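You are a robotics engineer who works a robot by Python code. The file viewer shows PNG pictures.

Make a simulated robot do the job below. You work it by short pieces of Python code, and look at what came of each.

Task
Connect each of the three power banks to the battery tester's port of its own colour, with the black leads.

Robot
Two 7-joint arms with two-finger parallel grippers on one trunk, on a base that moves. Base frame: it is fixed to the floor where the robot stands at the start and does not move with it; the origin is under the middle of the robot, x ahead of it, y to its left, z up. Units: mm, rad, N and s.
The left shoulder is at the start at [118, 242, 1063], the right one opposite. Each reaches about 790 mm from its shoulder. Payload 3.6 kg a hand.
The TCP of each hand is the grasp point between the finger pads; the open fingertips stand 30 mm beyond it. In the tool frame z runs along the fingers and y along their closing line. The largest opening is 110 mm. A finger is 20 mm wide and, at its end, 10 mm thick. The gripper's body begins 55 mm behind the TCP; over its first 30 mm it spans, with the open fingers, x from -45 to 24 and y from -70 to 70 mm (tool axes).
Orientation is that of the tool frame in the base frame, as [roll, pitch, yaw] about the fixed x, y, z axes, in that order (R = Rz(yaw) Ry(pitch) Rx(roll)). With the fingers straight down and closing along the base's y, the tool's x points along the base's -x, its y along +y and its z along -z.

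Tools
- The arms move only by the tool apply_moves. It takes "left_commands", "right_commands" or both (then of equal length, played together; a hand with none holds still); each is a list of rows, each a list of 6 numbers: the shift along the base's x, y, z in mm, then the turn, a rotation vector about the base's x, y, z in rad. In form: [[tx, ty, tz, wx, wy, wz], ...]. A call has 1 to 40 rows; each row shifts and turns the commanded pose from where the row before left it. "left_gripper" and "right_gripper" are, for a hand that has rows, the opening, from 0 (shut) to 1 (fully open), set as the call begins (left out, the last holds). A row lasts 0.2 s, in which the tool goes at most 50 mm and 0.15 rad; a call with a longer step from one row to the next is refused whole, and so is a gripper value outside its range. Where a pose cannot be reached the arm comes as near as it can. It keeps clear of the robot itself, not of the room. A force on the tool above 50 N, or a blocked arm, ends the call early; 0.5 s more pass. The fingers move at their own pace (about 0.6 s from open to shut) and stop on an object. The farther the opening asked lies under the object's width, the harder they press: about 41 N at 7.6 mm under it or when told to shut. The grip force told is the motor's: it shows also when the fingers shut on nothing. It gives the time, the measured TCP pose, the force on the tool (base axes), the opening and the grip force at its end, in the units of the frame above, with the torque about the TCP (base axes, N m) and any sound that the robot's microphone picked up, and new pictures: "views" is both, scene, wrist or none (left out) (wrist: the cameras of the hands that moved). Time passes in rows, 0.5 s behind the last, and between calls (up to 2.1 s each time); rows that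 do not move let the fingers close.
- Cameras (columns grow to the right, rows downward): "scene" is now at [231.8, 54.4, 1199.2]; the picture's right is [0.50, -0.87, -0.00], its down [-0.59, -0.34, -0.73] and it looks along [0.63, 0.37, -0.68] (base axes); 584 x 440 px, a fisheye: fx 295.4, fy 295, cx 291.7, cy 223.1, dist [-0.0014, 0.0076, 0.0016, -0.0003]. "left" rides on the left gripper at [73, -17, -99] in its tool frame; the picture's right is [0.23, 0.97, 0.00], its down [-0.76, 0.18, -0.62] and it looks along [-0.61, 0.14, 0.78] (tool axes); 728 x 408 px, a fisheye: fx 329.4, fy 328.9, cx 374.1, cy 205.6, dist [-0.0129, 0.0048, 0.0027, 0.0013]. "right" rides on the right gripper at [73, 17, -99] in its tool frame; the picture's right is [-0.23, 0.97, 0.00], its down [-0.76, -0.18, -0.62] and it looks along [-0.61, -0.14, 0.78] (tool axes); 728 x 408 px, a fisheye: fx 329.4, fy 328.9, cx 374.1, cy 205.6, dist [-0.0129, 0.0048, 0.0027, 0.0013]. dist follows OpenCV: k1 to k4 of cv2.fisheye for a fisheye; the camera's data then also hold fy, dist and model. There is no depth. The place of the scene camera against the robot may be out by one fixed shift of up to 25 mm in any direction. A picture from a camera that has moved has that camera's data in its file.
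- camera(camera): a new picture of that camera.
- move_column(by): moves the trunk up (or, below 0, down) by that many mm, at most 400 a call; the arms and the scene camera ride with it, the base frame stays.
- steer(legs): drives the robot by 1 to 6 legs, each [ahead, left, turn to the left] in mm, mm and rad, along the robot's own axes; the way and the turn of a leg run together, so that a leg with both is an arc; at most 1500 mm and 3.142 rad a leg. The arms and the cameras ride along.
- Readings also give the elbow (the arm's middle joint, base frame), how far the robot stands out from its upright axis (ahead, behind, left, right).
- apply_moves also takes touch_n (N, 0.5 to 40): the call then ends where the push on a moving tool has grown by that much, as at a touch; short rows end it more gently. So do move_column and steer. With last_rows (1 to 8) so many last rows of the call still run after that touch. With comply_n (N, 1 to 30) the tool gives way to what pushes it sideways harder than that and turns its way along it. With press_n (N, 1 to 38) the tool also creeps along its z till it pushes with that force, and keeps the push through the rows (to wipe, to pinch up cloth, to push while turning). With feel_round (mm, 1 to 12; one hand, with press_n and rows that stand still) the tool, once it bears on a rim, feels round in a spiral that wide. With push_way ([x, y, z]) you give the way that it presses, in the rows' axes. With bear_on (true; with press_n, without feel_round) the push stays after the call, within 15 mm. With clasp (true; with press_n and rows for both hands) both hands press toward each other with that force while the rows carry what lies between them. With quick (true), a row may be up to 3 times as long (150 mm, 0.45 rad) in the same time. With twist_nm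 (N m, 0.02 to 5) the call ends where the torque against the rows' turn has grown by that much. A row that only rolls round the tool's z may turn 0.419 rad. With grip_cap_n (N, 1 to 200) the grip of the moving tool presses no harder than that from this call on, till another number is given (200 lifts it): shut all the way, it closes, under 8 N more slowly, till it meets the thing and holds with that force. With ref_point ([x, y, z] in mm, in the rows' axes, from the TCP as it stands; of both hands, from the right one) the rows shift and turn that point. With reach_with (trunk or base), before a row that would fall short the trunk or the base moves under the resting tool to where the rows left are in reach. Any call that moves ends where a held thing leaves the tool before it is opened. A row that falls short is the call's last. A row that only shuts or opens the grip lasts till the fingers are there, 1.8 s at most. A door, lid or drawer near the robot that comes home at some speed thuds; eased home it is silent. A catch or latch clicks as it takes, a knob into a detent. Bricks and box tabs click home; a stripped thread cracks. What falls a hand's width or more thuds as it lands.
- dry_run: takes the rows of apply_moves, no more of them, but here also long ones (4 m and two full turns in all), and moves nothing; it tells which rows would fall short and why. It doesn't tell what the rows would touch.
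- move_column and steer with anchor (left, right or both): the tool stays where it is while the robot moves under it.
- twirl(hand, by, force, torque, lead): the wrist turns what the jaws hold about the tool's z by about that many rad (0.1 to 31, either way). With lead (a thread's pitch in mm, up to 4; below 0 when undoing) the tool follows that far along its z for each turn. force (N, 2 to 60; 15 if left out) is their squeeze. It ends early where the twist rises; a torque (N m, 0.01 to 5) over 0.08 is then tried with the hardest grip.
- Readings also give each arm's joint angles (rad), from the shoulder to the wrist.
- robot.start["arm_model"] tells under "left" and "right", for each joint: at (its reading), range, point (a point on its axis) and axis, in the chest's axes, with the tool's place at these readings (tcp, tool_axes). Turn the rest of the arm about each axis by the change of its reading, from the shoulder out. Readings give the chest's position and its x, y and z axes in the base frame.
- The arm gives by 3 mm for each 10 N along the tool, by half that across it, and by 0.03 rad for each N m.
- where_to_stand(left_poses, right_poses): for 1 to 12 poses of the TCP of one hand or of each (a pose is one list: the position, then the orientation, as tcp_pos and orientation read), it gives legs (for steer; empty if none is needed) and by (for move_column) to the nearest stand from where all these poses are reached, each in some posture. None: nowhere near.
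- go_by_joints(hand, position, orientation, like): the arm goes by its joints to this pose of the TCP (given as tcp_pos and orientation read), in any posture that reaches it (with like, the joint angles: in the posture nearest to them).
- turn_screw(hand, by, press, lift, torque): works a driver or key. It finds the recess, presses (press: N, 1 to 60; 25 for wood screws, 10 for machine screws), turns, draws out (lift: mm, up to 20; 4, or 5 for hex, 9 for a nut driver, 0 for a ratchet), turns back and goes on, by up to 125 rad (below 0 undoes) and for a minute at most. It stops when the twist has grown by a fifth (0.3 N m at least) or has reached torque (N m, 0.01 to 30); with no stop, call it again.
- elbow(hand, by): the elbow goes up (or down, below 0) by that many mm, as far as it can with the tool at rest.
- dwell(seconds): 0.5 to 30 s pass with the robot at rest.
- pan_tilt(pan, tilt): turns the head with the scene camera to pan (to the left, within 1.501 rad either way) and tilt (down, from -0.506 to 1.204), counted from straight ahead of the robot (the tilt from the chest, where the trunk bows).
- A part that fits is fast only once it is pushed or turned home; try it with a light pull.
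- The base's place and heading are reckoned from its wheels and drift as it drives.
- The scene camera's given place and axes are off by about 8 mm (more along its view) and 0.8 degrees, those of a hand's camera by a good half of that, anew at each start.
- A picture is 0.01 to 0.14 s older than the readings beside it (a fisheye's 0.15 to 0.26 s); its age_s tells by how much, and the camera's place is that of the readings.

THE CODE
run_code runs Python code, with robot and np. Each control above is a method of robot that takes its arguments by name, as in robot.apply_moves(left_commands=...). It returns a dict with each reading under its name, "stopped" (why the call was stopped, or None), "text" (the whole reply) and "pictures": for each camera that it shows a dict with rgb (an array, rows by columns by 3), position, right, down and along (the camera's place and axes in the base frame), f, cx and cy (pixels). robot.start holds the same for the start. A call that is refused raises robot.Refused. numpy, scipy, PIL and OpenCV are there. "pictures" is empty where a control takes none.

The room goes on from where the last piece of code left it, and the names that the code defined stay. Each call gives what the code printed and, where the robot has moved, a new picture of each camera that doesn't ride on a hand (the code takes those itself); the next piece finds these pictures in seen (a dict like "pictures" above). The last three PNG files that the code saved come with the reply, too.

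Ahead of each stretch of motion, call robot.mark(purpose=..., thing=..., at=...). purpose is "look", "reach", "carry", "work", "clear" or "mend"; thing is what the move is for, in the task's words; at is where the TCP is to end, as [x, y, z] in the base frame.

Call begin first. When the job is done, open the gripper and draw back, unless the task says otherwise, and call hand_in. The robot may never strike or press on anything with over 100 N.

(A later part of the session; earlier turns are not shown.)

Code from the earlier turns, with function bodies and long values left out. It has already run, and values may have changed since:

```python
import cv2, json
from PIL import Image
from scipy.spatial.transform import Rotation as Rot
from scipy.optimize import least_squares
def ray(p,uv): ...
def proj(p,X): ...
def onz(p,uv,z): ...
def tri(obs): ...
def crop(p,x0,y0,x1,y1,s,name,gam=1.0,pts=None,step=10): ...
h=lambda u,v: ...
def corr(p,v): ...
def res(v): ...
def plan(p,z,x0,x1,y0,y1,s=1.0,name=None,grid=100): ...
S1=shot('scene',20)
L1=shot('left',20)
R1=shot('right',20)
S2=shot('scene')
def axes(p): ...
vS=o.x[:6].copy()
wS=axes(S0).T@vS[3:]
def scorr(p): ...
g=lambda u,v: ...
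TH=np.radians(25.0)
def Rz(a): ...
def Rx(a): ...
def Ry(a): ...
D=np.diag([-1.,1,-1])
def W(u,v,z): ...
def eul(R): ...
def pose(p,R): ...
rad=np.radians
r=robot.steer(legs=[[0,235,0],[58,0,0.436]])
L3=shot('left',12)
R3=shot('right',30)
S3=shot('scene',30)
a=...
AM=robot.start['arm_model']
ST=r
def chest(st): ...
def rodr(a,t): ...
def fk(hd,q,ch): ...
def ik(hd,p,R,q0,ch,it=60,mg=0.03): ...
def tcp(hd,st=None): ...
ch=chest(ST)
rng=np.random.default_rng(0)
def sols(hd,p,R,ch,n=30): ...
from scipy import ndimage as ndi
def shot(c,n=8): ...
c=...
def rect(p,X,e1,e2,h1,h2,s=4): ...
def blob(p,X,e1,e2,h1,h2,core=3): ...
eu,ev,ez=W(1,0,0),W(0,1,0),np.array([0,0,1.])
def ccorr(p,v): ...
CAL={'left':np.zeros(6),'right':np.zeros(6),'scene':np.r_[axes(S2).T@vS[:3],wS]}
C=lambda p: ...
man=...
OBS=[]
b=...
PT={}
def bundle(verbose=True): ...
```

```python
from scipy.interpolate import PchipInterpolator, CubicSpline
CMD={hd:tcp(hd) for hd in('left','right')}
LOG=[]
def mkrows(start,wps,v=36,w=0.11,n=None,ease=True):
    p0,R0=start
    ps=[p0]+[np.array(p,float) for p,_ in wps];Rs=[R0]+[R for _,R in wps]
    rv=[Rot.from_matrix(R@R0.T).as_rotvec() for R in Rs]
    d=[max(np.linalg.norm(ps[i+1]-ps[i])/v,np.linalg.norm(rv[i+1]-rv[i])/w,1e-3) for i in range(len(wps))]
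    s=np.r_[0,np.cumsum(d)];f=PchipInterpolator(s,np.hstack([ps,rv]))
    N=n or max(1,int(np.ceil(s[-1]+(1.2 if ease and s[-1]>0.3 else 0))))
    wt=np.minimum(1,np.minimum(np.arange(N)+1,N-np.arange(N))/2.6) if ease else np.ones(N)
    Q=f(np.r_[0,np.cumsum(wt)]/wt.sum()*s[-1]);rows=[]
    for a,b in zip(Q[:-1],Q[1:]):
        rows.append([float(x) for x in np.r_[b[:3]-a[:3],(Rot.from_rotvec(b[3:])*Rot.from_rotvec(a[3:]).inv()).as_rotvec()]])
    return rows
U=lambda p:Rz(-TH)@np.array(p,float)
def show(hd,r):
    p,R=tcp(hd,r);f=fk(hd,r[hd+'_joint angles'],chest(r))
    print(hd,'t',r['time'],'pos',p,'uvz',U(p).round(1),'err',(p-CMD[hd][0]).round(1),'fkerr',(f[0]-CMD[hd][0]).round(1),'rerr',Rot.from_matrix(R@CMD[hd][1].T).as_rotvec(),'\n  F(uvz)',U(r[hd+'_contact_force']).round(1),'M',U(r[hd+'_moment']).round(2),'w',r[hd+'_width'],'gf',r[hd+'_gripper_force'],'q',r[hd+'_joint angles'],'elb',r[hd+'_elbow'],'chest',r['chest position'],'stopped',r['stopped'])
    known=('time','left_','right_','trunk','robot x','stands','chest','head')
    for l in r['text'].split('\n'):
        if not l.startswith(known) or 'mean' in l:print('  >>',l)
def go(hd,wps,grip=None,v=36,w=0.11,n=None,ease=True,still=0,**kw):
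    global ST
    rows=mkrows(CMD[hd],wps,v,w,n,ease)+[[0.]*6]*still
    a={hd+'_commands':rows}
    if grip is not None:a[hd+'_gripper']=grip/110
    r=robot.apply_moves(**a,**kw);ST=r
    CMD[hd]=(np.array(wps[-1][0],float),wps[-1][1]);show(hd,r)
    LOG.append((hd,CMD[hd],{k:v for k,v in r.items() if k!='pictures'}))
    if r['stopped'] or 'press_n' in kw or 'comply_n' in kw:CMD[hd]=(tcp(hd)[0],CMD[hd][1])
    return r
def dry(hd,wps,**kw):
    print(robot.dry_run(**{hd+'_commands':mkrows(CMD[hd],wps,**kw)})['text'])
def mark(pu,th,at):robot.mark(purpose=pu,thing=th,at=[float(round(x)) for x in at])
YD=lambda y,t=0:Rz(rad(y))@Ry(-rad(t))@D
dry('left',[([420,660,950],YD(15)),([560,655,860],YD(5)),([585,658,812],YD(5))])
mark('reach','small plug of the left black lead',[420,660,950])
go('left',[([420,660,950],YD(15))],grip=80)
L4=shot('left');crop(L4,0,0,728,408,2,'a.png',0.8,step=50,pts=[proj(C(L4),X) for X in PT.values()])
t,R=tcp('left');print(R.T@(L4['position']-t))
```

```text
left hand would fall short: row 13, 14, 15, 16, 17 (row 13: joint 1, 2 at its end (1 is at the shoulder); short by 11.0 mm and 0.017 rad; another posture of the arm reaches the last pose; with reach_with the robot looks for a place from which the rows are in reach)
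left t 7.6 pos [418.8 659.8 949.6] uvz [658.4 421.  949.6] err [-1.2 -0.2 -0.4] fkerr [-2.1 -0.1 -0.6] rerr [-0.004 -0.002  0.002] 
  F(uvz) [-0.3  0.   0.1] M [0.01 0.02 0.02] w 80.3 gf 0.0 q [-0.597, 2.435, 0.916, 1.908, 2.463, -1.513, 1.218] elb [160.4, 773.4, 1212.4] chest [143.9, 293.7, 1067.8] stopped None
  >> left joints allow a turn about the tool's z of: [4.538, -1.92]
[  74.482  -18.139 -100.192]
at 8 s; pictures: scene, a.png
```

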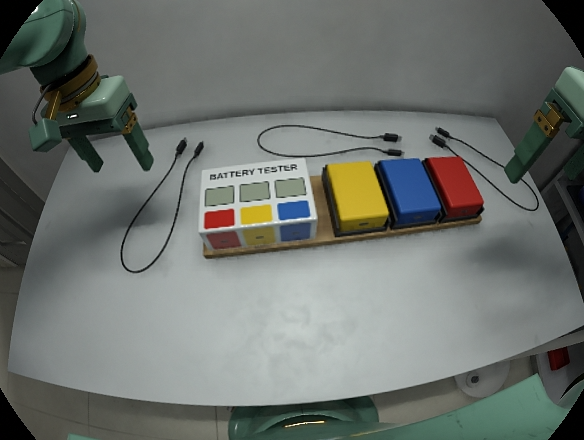

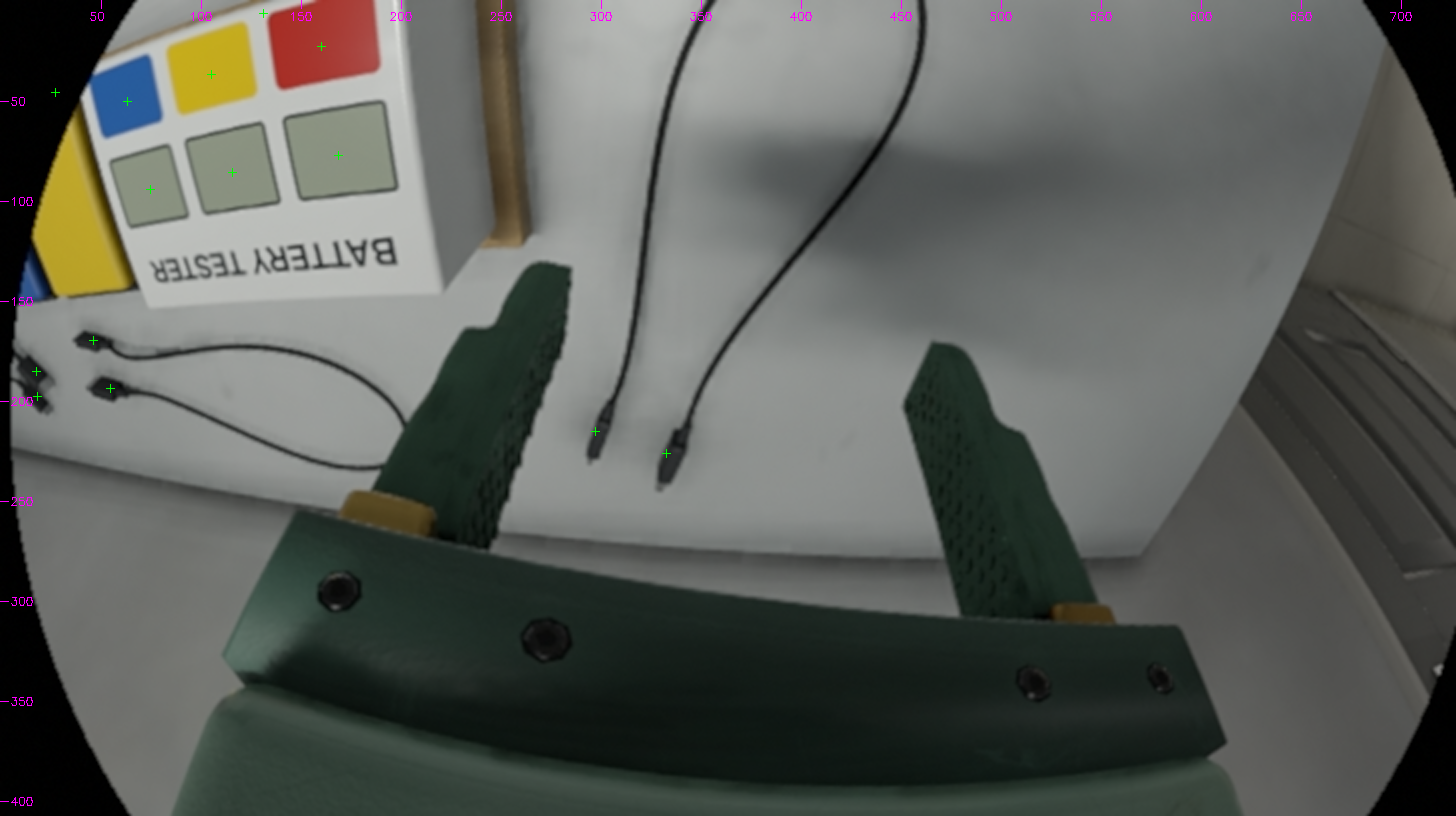

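```python
def addtop(p,keys):
    for k in keys:
        X=PT[k]
        for _ in range(2):
            b=blob(C(p),X,ev,eu,24.5,17 if k[0]=='t' else 20)
            if b is None:break
            X=b[0]
        if b is None or b[2]:print(k,'skip');continue
        print(k,(X-PT[k]).round(1),round(b[1]),end='; ');OBS.append((p,k,proj(C(p),X),0.3))
    print()
addtop(L4,['ty','tb','lr','ly','lb'])
def boxpts(c,R,d):
    s=np.array([[i,j,k] for i in(-.5,.5) for j in(-.5,.5) for k in(-.5,.5)]);return c+(s*d)@R.T
def darkc(p,X,rr=14):
    uv=proj(C(p),X);x0,y0=(uv-rr).round().astype(int);im=p['rgb'][y0:y0+2*rr,x0:x0+2*rr].mean(2)
    im=cv2.resize(im,None,fx=4,fy=4,interpolation=cv2.INTER_CUBIC);m=im<(np.percentile(im,70)+np.percentile(im,4))/2
    dt=ndi.distance_transform_edt(m);k=dt>dt.max()*.65;m=ndi.distance_transform_edt(~k)<=dt.max()*.65
    c=ndi.center_of_mass(m);return np.array([x0+(c[1]+.5)/4-.5,y0+(c[0]+.5)/4-.5])
for k in('A1','C1'):
    uv=darkc(L4,PT[k],22);print(uv);OBS.append((L4,k,uv,.6))
bundle()
crop(L4,280,190,360,250,12,'a.png',0.6)
ch=chest(ST);q0=np.array(ST['left_joint angles'])
for tgt in([500,655,900],[450,660,935]):
  for like in([1.9,0.5,-1.8,1.4,2.3,-1.6,1.7],[2.2,0.4,-2.2,1.4,2.3,-1.3,1.4]):
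    q1,e=ik('left',np.array(tgt,float),YD(8),like,ch);print(tgt,q1,e)
    for s in np.linspace(0,1,7):
        f=fk('left',q0+(q1-q0)*s,ch);print('  ',f[0].round(),f[1][:,2].round(2),f[2][3].round())
```

```text
ty [-1.3 -1.2  0. ] 1122; tb skip
lr [-0.9 -0.3  0. ] 1408; ly [-0.5 -1.2  0. ] 1418; lb [-0.1 -1.9  0. ] 1433; 
[336.051 227.326]
[300.304 214.492]
left [-0.604 -2.289  4.198 -0.001  0.004  0.004] [2.692 2.516 3.216 0.004 0.003 0.003]
right [ 0.292  1.377 -5.956  0.001  0.007  0.004] [2.588 2.408 3.306 0.004 0.005 0.003]
scene [-11.36  -20.755 -17.664  -0.009  -0.012   0.008] [2.961 2.943 3.317 0.005 0.005 0.004]
cost 9.25555395016513 dof 62
A1 [577.5 699.  788.4] [818.8 389.4 788.4] [3.8 3.7 4.4]
A2 [730.8 302.5 788.5] [790.1 -34.7 788.5] [4.3 2.7 4.4]
A3 [765.4 197.2 788.4] [ 777.  -144.8  788.4] [4.8 3.1 4.4]
C1 [582.1 659.1 785.8] [806.1 351.4 785.8] [3.7 3.4 4.3]
C2 [693.  289.8 786. ] [750.6 -30.2 786. ] [4.  2.7 4.3]
C3 [802.8 184.3 786. ] [ 805.4 -172.3  786. ] [5.2 3.3 4.4]
bb [529.3 242.  825.7] [582.   -4.3 825.7] [2.9 2.5 4. ]
br [568.3 160.8 825.9] [583.  -94.5 825.9] [3.1 2.8 4. ]
by [490.  322.6 825.9] [580.5  85.3 825.9] [2.8 2.5 3.9]
lb [493.9 436.4 860.5] [632.1 186.8 860.5] [2.8 2.4 3.4]
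lr [450.4 527.2 860.3] [631.  287.5 860.3] [2.7 2.6 3.4]
ly [472.2 481.8 860.4] [631.6 237.1 860.4] [2.7 2.5 3.4]
py [423.2 458.9 826.4] [577.4 237.1 826.4] [2.8 2.6 3.7]
tb [460.2 420.1 860.4] [594.6 186.3 860.4] [2.7 2.4 3.4]
tr [416.6 510.8 860.3] [593.5 286.9 860.3] [2.7 2.5 3.4]
ty [438.3 465.5 860.3] [594.  236.7 860.3] [2.7 2.4 3.4]
scene [-0.004 -0.011  0.009  0.    -0.    -0.   ] rms 0.23 worst py 0.61
right [ 0.005  0.024 -0.075  0.     0.001  0.   ] rms 0.22 worst C1 0.68
left [-0.012 -0.01  -0.019  0.     0.     0.   ] rms 0.2 worst C2 0.54
left [ 0.002 -0.028  0.081 -0.     0.     0.   ] rms 0.14 worst C1 0.38
[500, 655, 900] [ 2.006  0.596 -1.714  1.577  2.28  -1.836  1.241] 4.782022448604044e-06
   [418. 660. 949.] [ 0. -0. -1.] [ 161.  775. 1211.]
   [341. 819. 990.] [ 0.1   0.07 -0.99] [  34.  795. 1211.]
   [267. 885. 955.] [ 0.2  -0.05 -0.98] [ -47.  805. 1141.]
   [280. 866. 882.] [ 0.28 -0.27 -0.92] [ -45.  816. 1048.]
   [364. 790. 844.] [ 0.23 -0.43 -0.87] [ 35. 824. 992.]
   [448. 701. 857.] [ 0.08 -0.37 -0.92] [ 147.  815. 1012.]
   [500. 655. 900.] [-0.  0. -1.] [ 236.  774. 1102.]
[500, 655, 900] [ 2.274  0.515 -2.115  1.578  2.392 -1.503  1.032] 0.000563278336331436
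   [418. 660. 949.] [ 0. -0. -1.] [ 161.  775. 1211.]
   [337. 822. 986.] [ 0.13  0.03 -0.99] [  26.  794. 1211.]
   [272. 876. 940.] [ 0.28 -0.14 -0.95] [ -54.  805. 1131.]
   [309. 835. 867.] [ 0.37 -0.39 -0.84] [ -36.  818. 1036.]
   [402. 737. 843.] [ 0.28 -0.56 -0.78] [ 60. 826. 998.]
   [468. 651. 858.] [ 0.08 -0.46 -0.89] [ 173.  810. 1049.]
   [500. 655. 900.] [ 0.  0. -1.] [ 238.  753. 1166.]
[450, 660, 935] [ 2.115  0.738 -1.729  1.784  2.372 -1.886  1.325] 1.2295606497387578e-05
   [418. 660. 949.] [ 0. -0. -1.] [ 161.  775. 1211.]
   [339. 807. 994.] [ 0.09  0.08 -0.99] [  36.  791. 1219.]
   [267. 864. 971.] [ 0.18 -0.04 -0.98] [ -48.  800. 1156.]
   [274. 846. 913.] [ 0.27 -0.24 -0.93] [ -54.  813. 1069.]
   [344. 777. 885.] [ 0.23 -0.4  -0.89] [  14.  827. 1017.]
   [413. 698. 899.] [ 0.09 -0.35 -0.93] [ 115.  826. 1036.]
   [450. 660. 935.] [-0.  0. -1.] [ 194.  795. 1124.]
[450, 660, 935] [ 2.419  0.648 -2.146  1.784  2.432 -1.543  1.094] 1.64138969085006e-05
   [418. 660. 949.] [ 0. -0. -1.] [ 161.  775. 1211.]
   [335. 811. 992.] [ 0.12  0.04 -0.99] [  26.  790. 1218.]
   [271. 859. 958.] [ 0.27 -0.12 -0.96] [ -57.  800. 1146.]
   [303. 819. 900.] [ 0.36 -0.36 -0.86] [ -47.  816. 1056.]
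   [382. 729. 884.] [ 0.28 -0.53 -0.8 ] [  40.  830. 1021.]
   [434. 651. 900.] [ 0.09 -0.43 -0.9 ] [ 140.  821. 1075.]
   [450. 660. 935.] [ 0.  0. -1.] [ 191.  771. 1192.]
at 8 s; pictures: a.png
```

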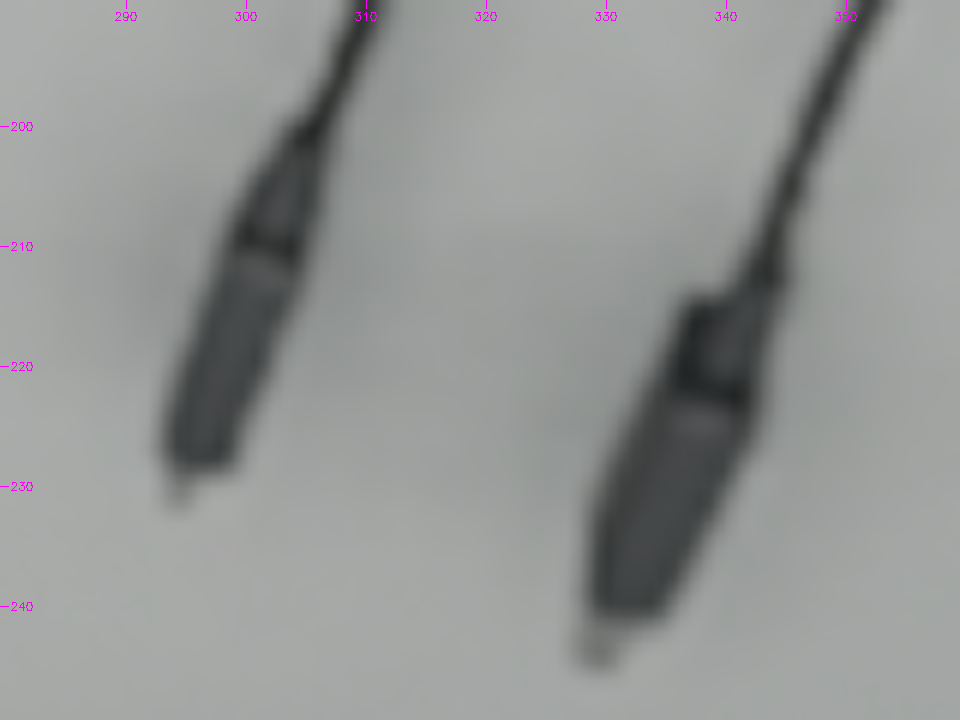

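```python
for a,b,z in[((301.5,210.5),(295.9,229),792),((338.8,223.3),(332,241.3),796.5)]:
    A_,B_=onz(C(L4),a,z),onz(C(L4),b,z);d=B_-A_;print(A_,B_,np.linalg.norm(d),np.degrees(np.arctan2(d[1],d[0])))
def gj(hd,p,R,like):
    global ST
    r=robot.go_by_joints(hand=hd,position=[float(x) for x in p],orientation=[float(x) for x in eul(R)],like=[float(x) for x in like]);ST=r
    CMD[hd]=(np.array(p,float),R);show(hd,r);return r
mark('reach','small plug of the left black lead',[525,657,905])
gj('left',[525,657,905],YD(5),[2.1,0.5,-1.9,1.45,2.3,-1.65,1.15])
L5=shot('left');crop(L5,0,0,728,408,2,'a.png',0.8,step=50,pts=[proj(C(L5),X) for X in PT.values()])
```

```text
[570.406 657.424 792.   ] [597.629 660.813 792.   ] 27.433092261215975 7.097124501879638
[564.158 696.799 796.5  ] [591.283 700.941 796.5  ] 27.43920764311269 8.681198020922908
left t 12.4 pos [526.3 656.  905.3] uvz [754.2 372.1 905.3] err [ 1.3 -1.   0.3] fkerr [ 0.5 -0.5 -0.5] rerr [-0.002 -0.001 -0.003] 
  F(uvz) [-0.6  0.1 -0.1] M [-0.04 -0.    0.05] w 80.3 gf 0.1 q [2.098, 0.504, -1.857, 1.442, 2.342, -1.731, 1.059] elb [255.7, 754.4, 1124.3] chest [144.1, 293.7, 1067.4] stopped None
at 12 s; pictures: scene, a.png
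```

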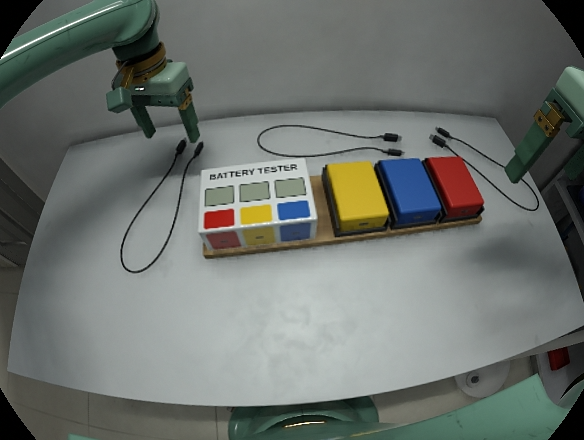

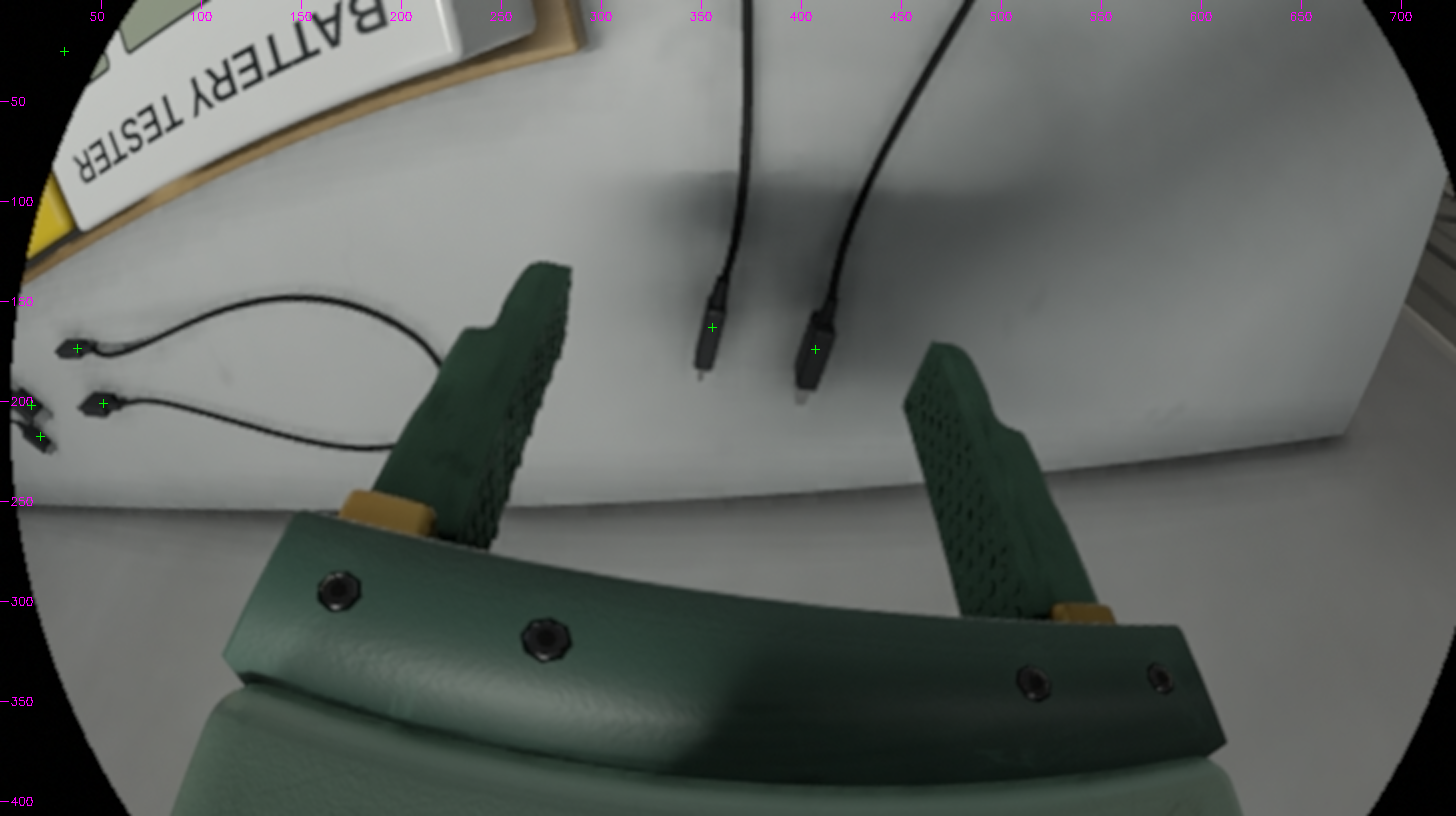

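```python
NOM={'left':(np.array([73.,-17,-99]),np.array([[.227,.974,0],[-.7615,.178,-.623],[-.607,.1415,.782]]).T),'right':(np.array([73.,17,-99]),np.array([[-.227,.974,0],[-.7615,-.178,-.623],[-.607,-.1415,.782]]).T)}
def toolcam(p,cal=None):
    q=dict(p);q['position']=NOM[p['cam']][0];q['right'],q['down'],q['along']=NOM[p['cam']][1].T
    return ccorr(q,CAL[p['cam']] if cal is None else cal)
ims=[]
for p,w in[(L3,110),(L5,80.3),(R3,110.2)]:
    row=[]
    for sy in(-1,1):
        pts=[proj(toolcam(p),[x,sy*w/2,30]) for x in(-10,10)]+[proj(toolcam(p),[10,sy*(w/2+10),30])];print(np.round(pts,1).tolist())
        c=np.mean(pts,0).astype(int);row.append(crop(p,c[0]-30,c[1]-25,c[0]+30,c[1]+40,8,None,0.55,pts))
    ims.append(np.vstack(row))
Image.fromarray(np.hstack(ims)).save('a.png')
crop(L5,335,125,430,210,12,'b.png',0.6)
```

```text
[[251.1, 158.4], [252.6, 118.9], [231.1, 115.7]]
[[477.5, 200.8], [493.9, 167.8], [511.5, 172.3]]
[[282.1, 163.7], [285.8, 124.1], [263.3, 120.5]]
[[450.5, 195.3], [465.8, 160.8], [485.0, 165.5]]
[[273.4, 195.5], [258.1, 164.1], [241.4, 168.6]]
[[486.3, 153.4], [484.0, 116.4], [504.2, 113.3]]
at 12 s; pictures: a.png, b.png
```

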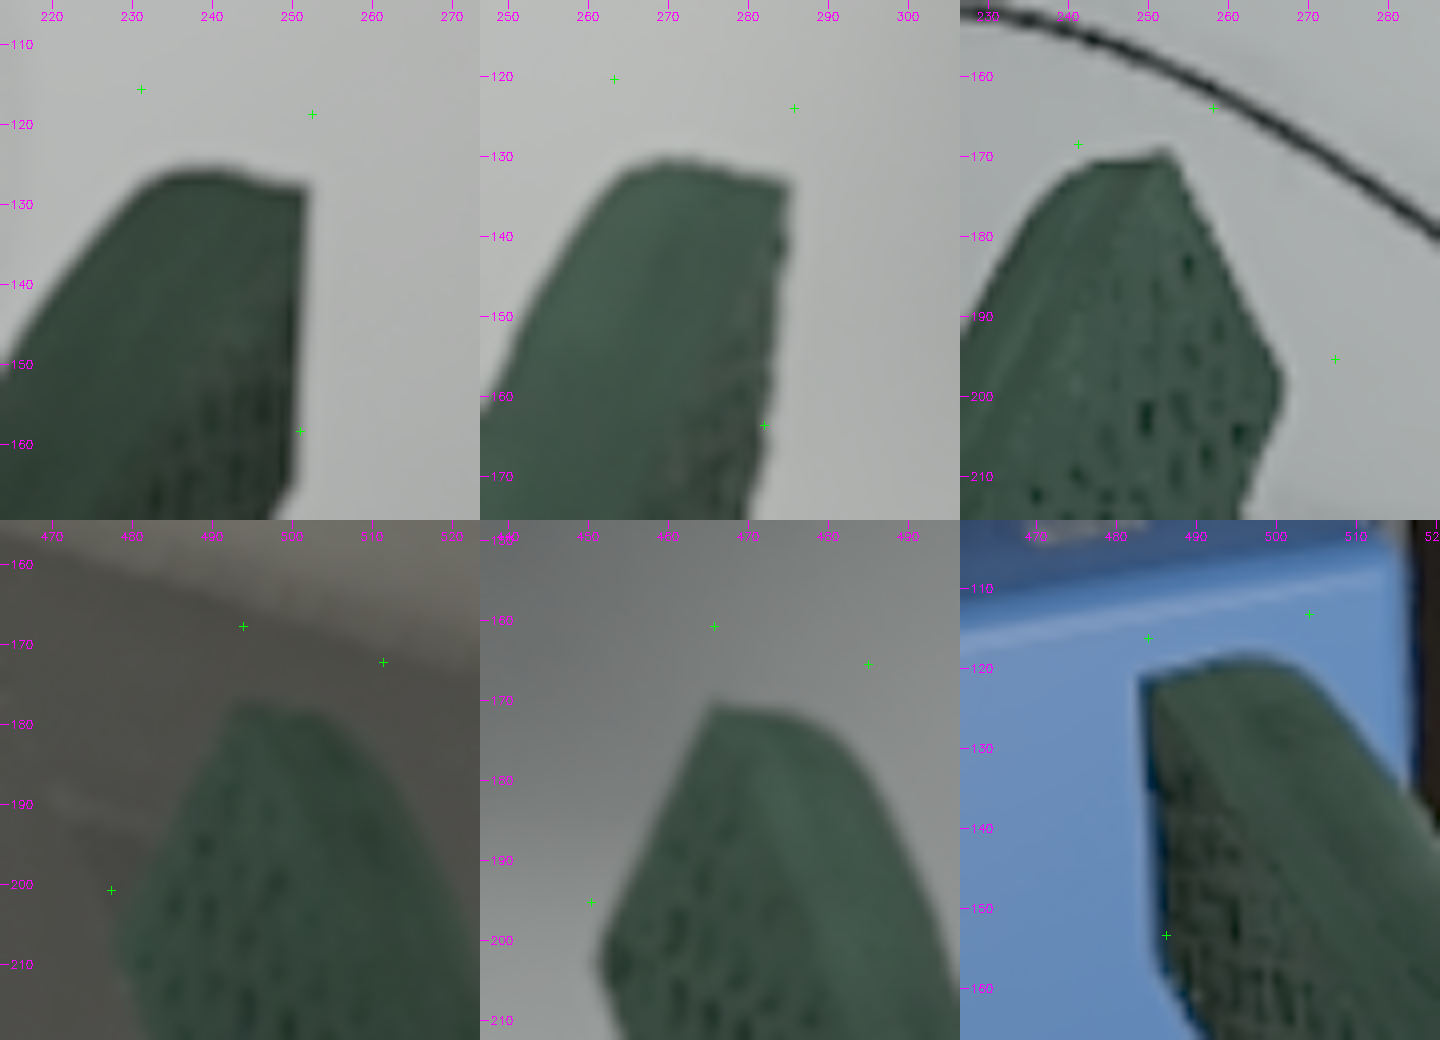

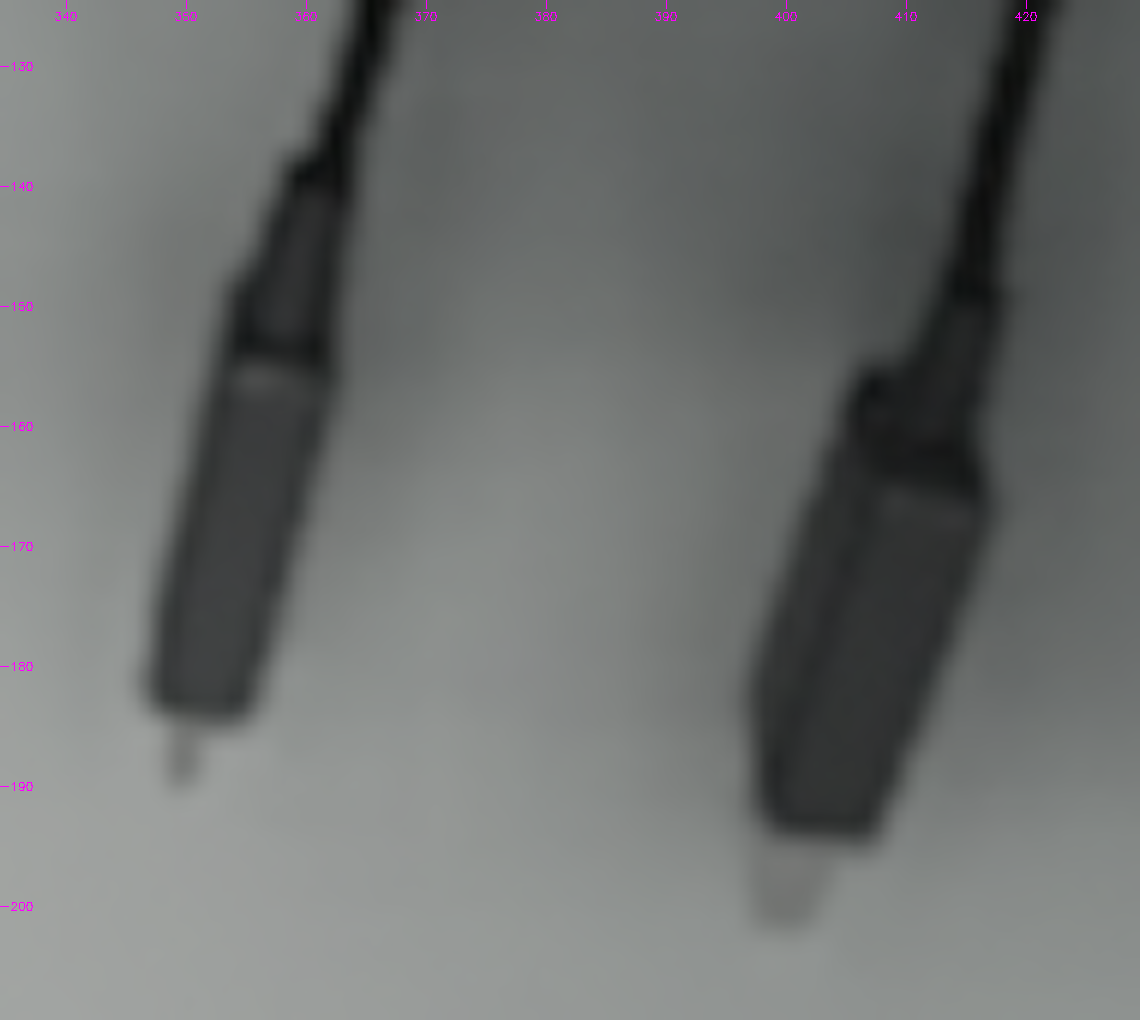

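```python
FO=[('left',1,-1,110,(252.2,127.7)),('left',-1,-1,110,(250.4,165.5)),('left',1,1,110,(492.8,176.8)),('left',-1,1,110,(477.3,208)),('left',1,-1,80.3,(285.6,132.5)),('left',1,1,80.3,(465.6,169.8)),('left',-1,1,80.3,(450.7,202.5)),
('right',1,-1,110.1,(252.5,168.7)),('right',-1,-1,110.1,(267.5,198.5)),('right',1,1,110.1,(482.7,121)),('right',-1,1,110.1,(484.8,157.5))]
FG=np.array([10.,0,30]);REF={'left':L3,'right':R3}
def ctool(p):
    A=axes(p)@np.linalg.inv(NOM[p['cam']][1]);u_,_,vt=np.linalg.svd(A);R=u_@vt
    return p['position']-R@NOM[p['cam']][0],R
for p in(L1,L3,L4,L5,R1,R3):
    t,R=tcp(p['cam'],p['st']);tc,Rc_=ctool(p);print(p['cam'],tc-t,Rot.from_matrix(Rc_@R.T).as_rotvec(),fk(p['cam'],p['st'][p['cam']+'_joint angles'],chest(p['st']))[0]-t)
ZG=[['tr','ty','tb','lr','ly','lb','Tbl','Tbr'],['pr','py','pb'],['br','by','bb'],['A1','A2','A3'],['C1','C2','C3']]
def bundle(verbose=True):
    names=sorted({k for _,k,_,_ in OBS});names=[k for k in names if sum(o_[1]==k for o_ in OBS)>1]
    ob=[o_ for o_ in OBS if o_[1] in names]
    for k in names:
        if k not in PT:PT[k]=tri([(C(p),uv) for p,kk,uv,_ in ob if kk==k])[0]
    pics=list({id(o_[0]):o_[0] for o_ in ob}.values());cams=['left','right','scene']
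    grp=[(np.array([names.index(o_[1]) for o_ in ob if o_[0] is p]),np.array([o_[2] for o_ in ob if o_[0] is p]),np.array([o_[3] for o_ in ob if o_[0] is p])) for p in pics]
    n0=18+6*len(pics);s0=np.r_[axes(S2).T@vS[:3],wS]
    fo={c:(np.array([x[1:4] for x in FO if x[0]==c],float),np.array([x[4] for x in FO if x[0]==c])) for c in REF}
    def f(v):
        X=v[n0:-3].reshape(-1,3);r=[];fg=v[-3:]
        for i,p in enumerate(pics):
            j=cams.index(p['cam']);d=v[18+6*i:24+6*i]
            q=ccorr(p,v[6*j:6*j+6]+d);ix,uv,sg=grp[i]
            r+=[((proj(q,X[ix])-uv)/sg[:,None]).ravel(),d[:3]/0.7,d[3:]/0.002]
        for j,c in enumerate(REF):
            a,uv=fo[c];Q=np.stack([a[:,0]*fg[0],a[:,1]*(a[:,2]/2+fg[1]),a[:,0]*0+fg[2]],1)
            r.append((proj(toolcam(REF[c],v[6*j:6*j+6]),Q)-uv).ravel()/0.5)
        r+=[v[:3]/3,v[3:6]/.006,v[6:9]/3,v[9:12]/.006,(v[12:15]-s0[:3])/8,(v[15:18]-s0[3:])/.01,(fg-[10,0,30])/.6]
        for gp in ZG:
            z=np.array([X[names.index(k),2] for k in gp if k in names])
            if len(z):r.append((z-z.mean())/0.5)
        return np.concatenate(r)
    v0=np.r_[CAL['left'],CAL['right'],CAL['scene'],np.ravel([p.get('d',np.zeros(6)) for p in pics]),np.ravel([PT[k] for k in names]),FG]
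    o=least_squares(f,v0,x_scale='jac',loss='soft_l1',f_scale=2,ftol=1e-4);sd=np.sqrt(np.diag(np.linalg.inv(o.jac.T@o.jac)))
    for j,c in enumerate(cams):CAL[c]=o.x[6*j:6*j+6];print(c,CAL[c],sd[6*j:6*j+6])
    FG[:]=o.x[-3:];print('cost',o.cost,'dof',len(o.fun)-len(v0),FG)
    for i,k in enumerate(names):
        PT[k]=o.x[n0+3*i:n0+3*i+3]
        if verbose:print(k,PT[k].round(1),U(PT[k]).round(1),sd[n0+3*i:n0+3*i+3].round(1))
    for i,p in enumerate(pics):
        p['d']=o.x[18+6*i:24+6*i];ix,uv,sg=grp[i];e=proj(ccorr(p,CAL[p['cam']]+p['d']),np.array([PT[names[j]] for j in ix]))-uv
        if verbose:print(p['cam'],p['d'],'rms',np.sqrt((e**2).mean()).round(2),'worst',names[ix[np.abs(e).max(1).argmax()]],np.abs(e).max().round(2))
OBS=[x for x in OBS if not(x[0] is L4 and x[1] in('A1','C1'))]
OBS+=[(L4,'C1f',np.array([295.9,229]),.5),(L5,'C1f',np.array([351.2,184.5]),.5),(L4,'C1r',np.array([301.5,210.5]),.5),(L5,'C1r',np.array([357.8,154.7]),.5),(L4,'A1f',np.array([332,241.3]),.5),(L5,'A1f',np.array([402.6,194.8]),.5),
(L4,'Tbl',np.array(h(442,292)),.7),(L5,'Tbl',np.array(h(461,58)),1),(R3,'Tbl',np.array(h(1383,325)),.7),(L3,'Tbl',np.array(h(195,359)),.7),(S3,'Tbl',np.array(g(485,408)),.7),
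(L4,'Tbr',np.array(h(149,307)),.7),(L5,'Tbr',np.array(h(79,231)),.7),(R3,'Tbr',np.array(h(1226,360)),.7),(S3,'Tbr',np.array(g(733,380)),.7)]
bundle()
```

```text
left [ 0.379 -2.698  3.084] [ 0.     0.    -0.002] [ 0.044 -0.659  0.114]
left [-0.481 -1.083  0.727] [-0.002 -0.     0.002] [ 0.227 -0.645 -0.504]
left [-1.156 -1.352  1.228] [0.001 0.    0.   ] [-0.942  0.066 -0.233]
left [-1.241 -0.975  0.352] [-0.001  0.001  0.   ] [-0.833  0.464 -0.805]
right [-0.11   0.093 -0.823] [0.003 0.001 0.001] [-0.52   0.83  -0.096]
right [-0.852 -1.313 -0.186] [-0.    -0.002 -0.001] [-0.895 -0.762  0.316]
left [-0.941 -5.552  3.197  0.001  0.008  0.001] [0.486 0.704 1.243 0.004 0.003 0.002]
right [ 1.382 -1.222 -3.777 -0.001  0.013  0.001] [0.644 0.721 1.201 0.004 0.004 0.002]
scene [-11.135 -17.894 -16.387  -0.006  -0.014   0.004] [2.136 2.274 2.337 0.006 0.005 0.003]
cost 19.311224149278203 dof 97 [ 9.671  0.267 29.862]
A1 [572.7 697.4 789.6] [813.8 390.  789.6] [2.1 3.1 2.7]
A1f [586.5 699.2 796.4] [827.  385.8 796.4] [3.6 1.8 4.8]
A2 [727.  304.6 789.6] [787.6 -31.2 789.6] [2.3 1.3 2.6]
A3 [761.7 200.2 789.5] [ 775.  -140.4  789.5] [2.9 1.4 2.7]
C1 [578.7 657.9 787.7] [802.5 351.7 787.7] [2.  2.8 2.6]
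C1f [590.7 659.3 794.5] [814.  347.9 794.5] [3.6 1.2 4.8]
C1r [565.  656.6 793.3] [789.6 356.2 793.3] [2.7 1.  4.1]
C2 [689.1 291.7 787.7] [747.8 -26.9 787.7] [2.1 1.3 2.6]
C3 [798.2 187.6 787.7] [ 802.7 -167.3  787.7] [3.2 1.5 2.6]
Tbl [482.7 576.2 859.4] [681.  318.2 859.4] [1.  0.7 1.6]
Tbr [551.  434.1 860.1] [682.8 160.6 860.1] [1.1 1.  1.6]
bb [527.6 243.4 825.6] [581.1  -2.4 825.6] [1.3 1.2 2.3]
br [566.7 163.  825.7] [582.5 -91.8 825.7] [1.5 1.1 2.3]
by [488.2 323.3 825.7] [579.1  86.7 825.7] [1.3 1.3 2.3]
lb [491.4 436.5 860.2] [629.9 188.  860.2] [1.  0.8 1.6]
lr [447.7 526.7 860.1] [628.4 288.1 860.1] [0.9 0.7 1.6]
ly [469.6 481.6 860.1] [629.1 238.  860.1] [1.  0.8 1.6]
py [421.  458.6 826.2] [575.4 237.7 826.2] [1.2 1.2 2. ]
tb [458.  420.2 860.1] [592.7 187.2 860.1] [0.9 0.8 1.6]
tr [414.2 510.3 859.9] [591.1 287.4 859.9] [1.  0.8 1.6]
ty [436.  465.3 860. ] [591.8 237.4 860. ] [0.9 0.8 1.5]
scene [-0.011 -0.014  0.036  0.    -0.    -0.   ] rms 0.25 worst py 0.59
right [-0.065  0.213 -0.234 -0.     0.001  0.001] rms 0.23 worst Tbl 0.72
left [-0.086  0.085 -0.183 -0.    -0.001 -0.   ] rms 0.26 worst Tbl 1.03
left [-0.062  0.229  0.636 -0.    -0.    -0.   ] rms 0.23 worst Tbr 0.72
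left [ 0.12  -0.601 -0.226  0.     0.001  0.001] rms 0.41 worst Tbl 0.91
at 12 s; pictures: none, as the robot has not moved
```

```python
yw=6.5;c0=np.array([578.5,658.5,0]);lat=Rz(rad(yw))@[0,1,0];fw=Rz(rad(yw))@[1,0,0]
p1=c0-lat*9+[0,0,832]
mark('reach','small plug of the left black lead',p1)
go('left',[(p1,YD(yw))],grip=34,v=25,still=1)
L6=shot('left');crop(L6,280,60,480,240,6,'a.png',0.6,pts=[proj(C(L6),PT[k]) for k in('C1f','C1r','A1f')]);print(ctool(L6)[0]-p1)
```

```text
left t 14.6 pos [579.5 651.2 833. ] uvz [800.4 345.3 833. ] err [-0.   1.6  1. ] fkerr [0.5 0.1 1.4] rerr [-0.001 -0.003 -0.007] 
  F(uvz) [-0.1 -0.6  0.1] M [ 0.04  0.01 -0.02] w 33.9 gf 0.1 q [1.911, 0.318, -1.834, 1.119, 2.227, -1.642, 0.932] elb [300.7, 712.3, 1075.1] chest [144.3, 293.7, 1067.4] stopped None
  >> left joints allow a turn about the tool's z of: [4.189, -2.443]
[-0.041 -1.444  1.627]
at 15 s; pictures: scene, a.png
```

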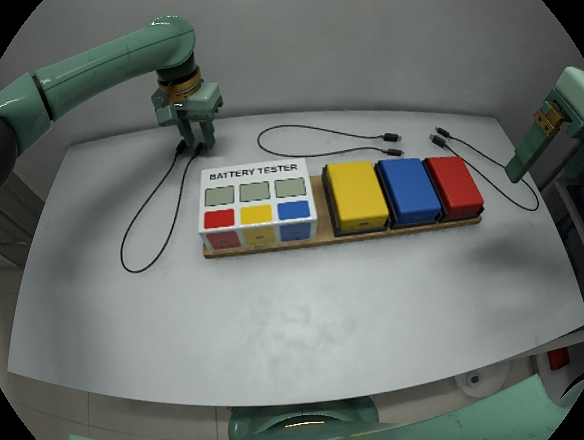

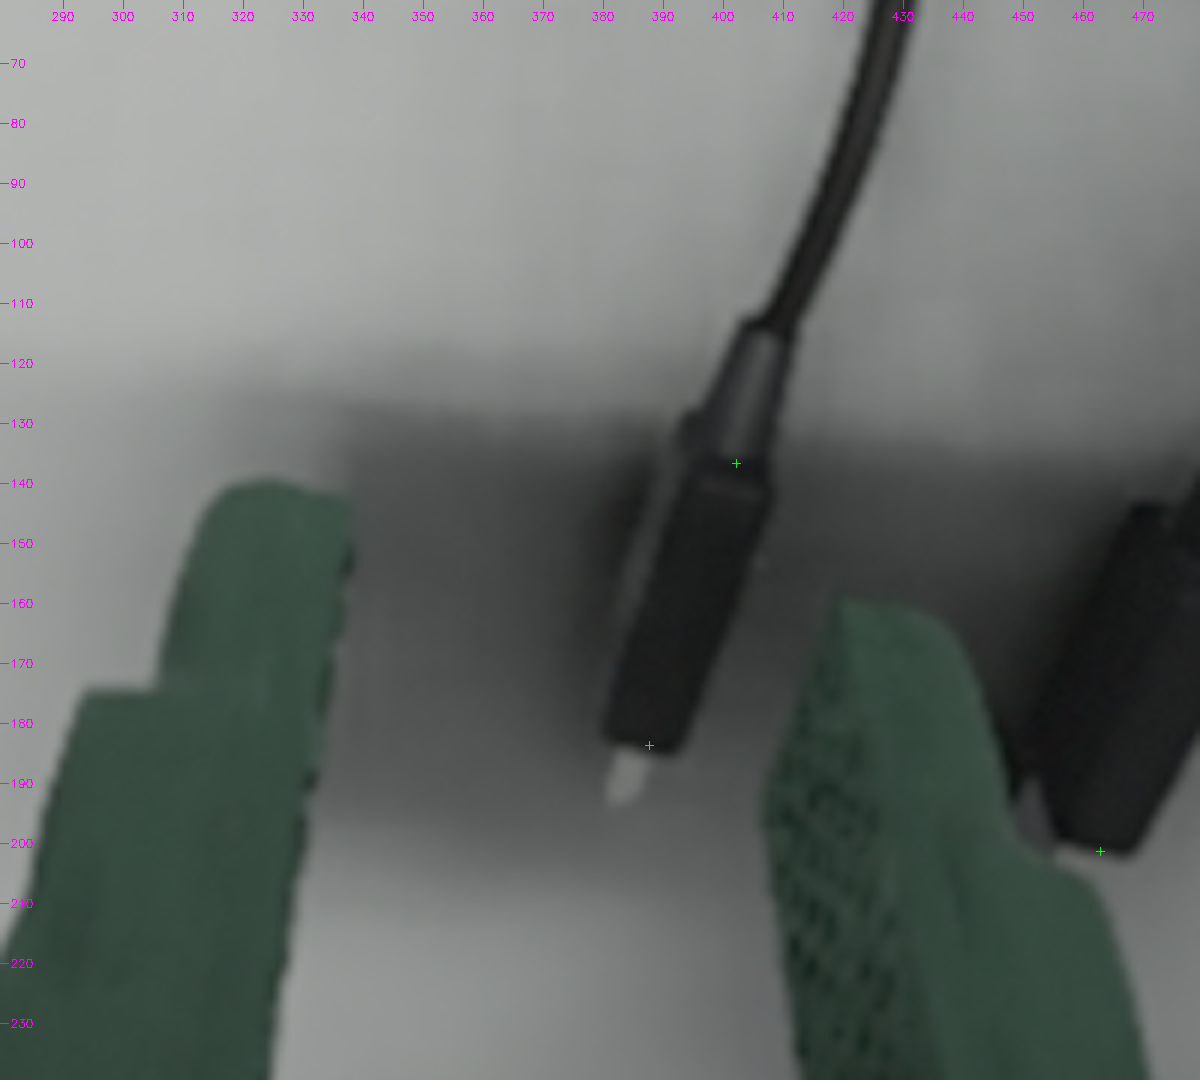

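```python
OBS+=[(L6,'C1f',np.array([386.2,184.7]),.5),(L6,'C1r',np.array([402,137.8]),.8),(L6,'A1f',np.array([461.8,201.6]),.5)]
FO+=[('left',1,-1,33.9,(338.7,142.5)),('left',1,1,33.9,(419,158.8)),('left',-1,1,33.9,(406.3,193.5))]
b=p1.copy();b[2]=818.5
mark('work','small plug of the left black lead',b-lat*16)
go('left',[(b,YD(yw)),(b-lat*3,YD(yw)),(b-lat*8.5+ez*2.3,YD(yw)),(b-lat*15+ez*2.3,YD(yw))],v=4)
L7=shot('left');crop(L7,280,60,480,240,6,'a.png',0.6);print(ctool(L7)[0]-CMD['left'][0])
```

```text
left t 16.7 pos [580.3 634.2 822.3] uvz [794.  329.5 822.3] err [-0.9 -0.5  1.5] fkerr [ 0.4 -0.3  1.6] rerr [-0.001 -0.003 -0.007] 
  F(uvz) [-0.2 -0.7  0.7] M [ 0.02 -0.02  0.  ] w 33.9 gf 0.1 q [1.892, 0.293, -1.836, 1.127, 2.203, -1.62, 0.96] elb [305.8, 709.5, 1068.1] chest [144.3, 293.7, 1067.4] stopped None
  >> left joints allow a turn about the tool's z of: [4.189, -2.443]
[-1.179 -1.722  3.027]
at 17 s; pictures: scene, a.png
```

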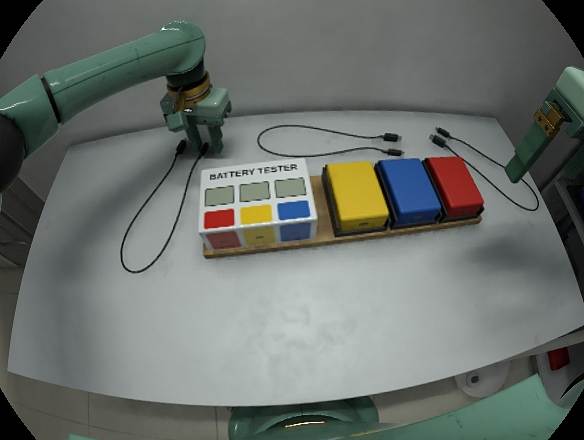

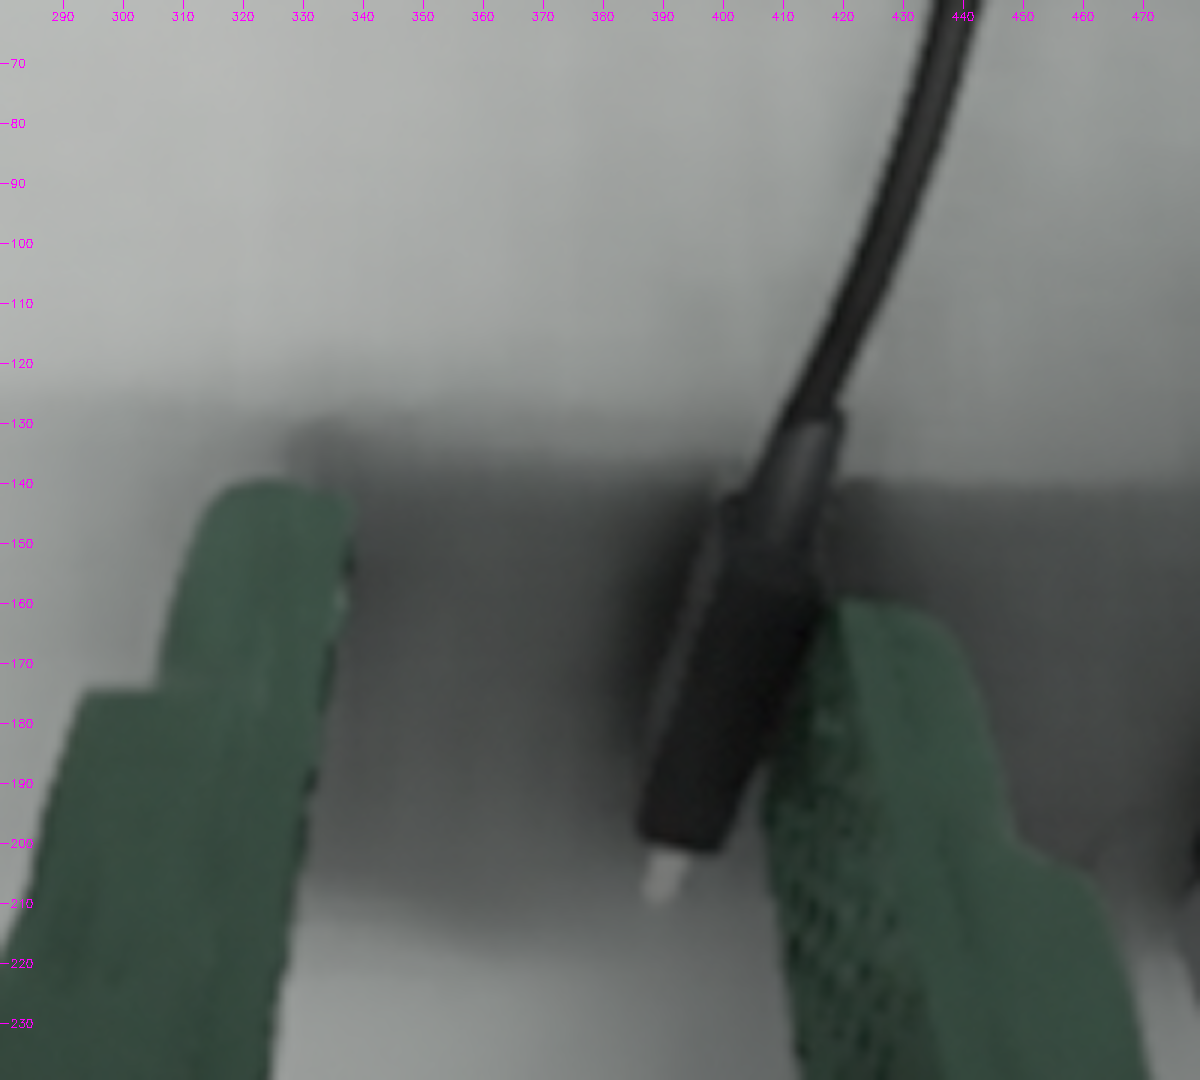

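```python
bundle(False)
for k in('C1f','C1r','A1f'):print(k,PT[k])
print(onz(C(L7),(392.5,201),793.5),onz(C(L7),(408.5,155),793.5))
TAU=25
def giver_pose(O,Rg,kind):   # O: centre of the body's front face
    off=np.array([-GOV+10,0,30-{'C':4.5,'A':6.5}[kind]])
    return O-Rg@off,Rg
GOV=7.5
def recv_pose(O,Rp,Fs=-10.5,Ft=-2.5,tau=None):  # Rp: columns a, left, up of the plug as it is to be put in
    Rr=Rp@Ry(-rad(TAU if tau is None else tau))@D
    F=O+Rp@np.array([Fs,0,Ft]);return F-Rr@np.array([-10,0,30]),Rr
def both_rows(lw,rw,**kw):
    n=max(len(mkrows(CMD['left'],lw,**kw)),len(mkrows(CMD['right'],rw,**kw)))
    return dict(left_commands=mkrows(CMD['left'],lw,n=n,**kw),right_commands=mkrows(CMD['right'],rw,n=n,**kw))
for O in(W(540,240,930),W(560,280,930),W(520,200,900)):
    Rg=Rz(TH)@Rx(rad(-45))@D;Rp=Rz(TH)@Rx(rad(45))
    gp=giver_pose(O,Rg,'C');rp=recv_pose(O,Rp)
    print(robot.dry_run(**both_rows([gp],[(rp[0]-rp[1][:,2]*40,rp[1]),rp]))['text'])
    for hd,pp in(('left',gp),('right',rp)):
        q,e=ik(hd,pp[0],pp[1],ST[hd+'_joint angles'],chest(ST));print(hd,q,e,U(fk(hd,q,chest(ST))[2][3]))
```

```text
left [-1.28  -5.467  1.748  0.001  0.009  0.001] [0.446 0.635 0.837 0.003 0.003 0.002]
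right [ 1.553 -1.064 -5.175 -0.001  0.012  0.001] [0.639 0.71  0.8   0.004 0.004 0.002]
scene [-11.214 -17.733 -17.116  -0.006  -0.014   0.004] [2.119 2.269 2.176 0.006 0.005 0.003]
cost 22.564537822612174 dof 109 [ 9.766  0.809 29.928]
C1f [592.562 659.51  792.663]
C1r [565.01  656.518 793.74 ]
A1f [587.002 699.492 796.134]
[594.343 647.456 793.5  ] [568.333 644.698 793.5  ]
right hand would fall short: row 3, 4, 5, 6, 7, 8, 9, 10, 11 (row 3: joint 4 at its end (1 is at the shoulder); short by 22.0 mm and 0.087 rad; the last pose is in reach with the trunk moved by 100.0 mm; with reach_with the robot looks for a place from which the rows are in reach)
left [ 1.982  0.902 -1.635  2.382  1.996 -0.884  1.651] 0.000185792978966722 [ 483.585  675.84  1089.234]
right [ 1.553  0.374 -1.271  2.483 -2.832  1.748 -1.512] 0.13333080652432264 [ 566.955 -121.3    982.718]
right hand would fall short: row 3, 4, 5, 6, 7, 8, 9, 10, 11, 12 (row 3: joint 4 at its end (1 is at the shoulder); short by 10.0 mm and 0.035 rad; the last pose is in reach with the trunk moved by 50.0 mm; with reach_with the robot looks for a place from which the rows are in reach)
left [ 1.952  1.027 -1.61   2.326  2.172 -0.961  1.435] 7.803149542839459e-06 [ 454.042  700.86  1080.471]
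right [ 1.958  0.349 -1.635  2.483 -2.785  1.406 -1.002] 0.004894426344790168 [ 578.383 -112.509 1093.225]
right hand would fall short: row 3, 4, 5, 6, 7, 8, 9, 10, 11 (row 3: joint 4 at its end (1 is at the shoulder); short by 26.0 mm and 0.105 rad; the last pose is in reach with the trunk moved by 150.0 mm; with reach_with the robot looks for a place from which the rows are in reach)
left [ 1.94   0.748 -1.706  2.415  1.679 -0.803  1.909] 2.8676072454645673e-06 [ 516.988  640.474 1081.031]
right [ 1.335  0.48  -1.192  2.483 -2.832  1.699 -1.699] 0.25561397129805696 [ 534.377 -153.709  929.358]
at 17 s; pictures: scene
```

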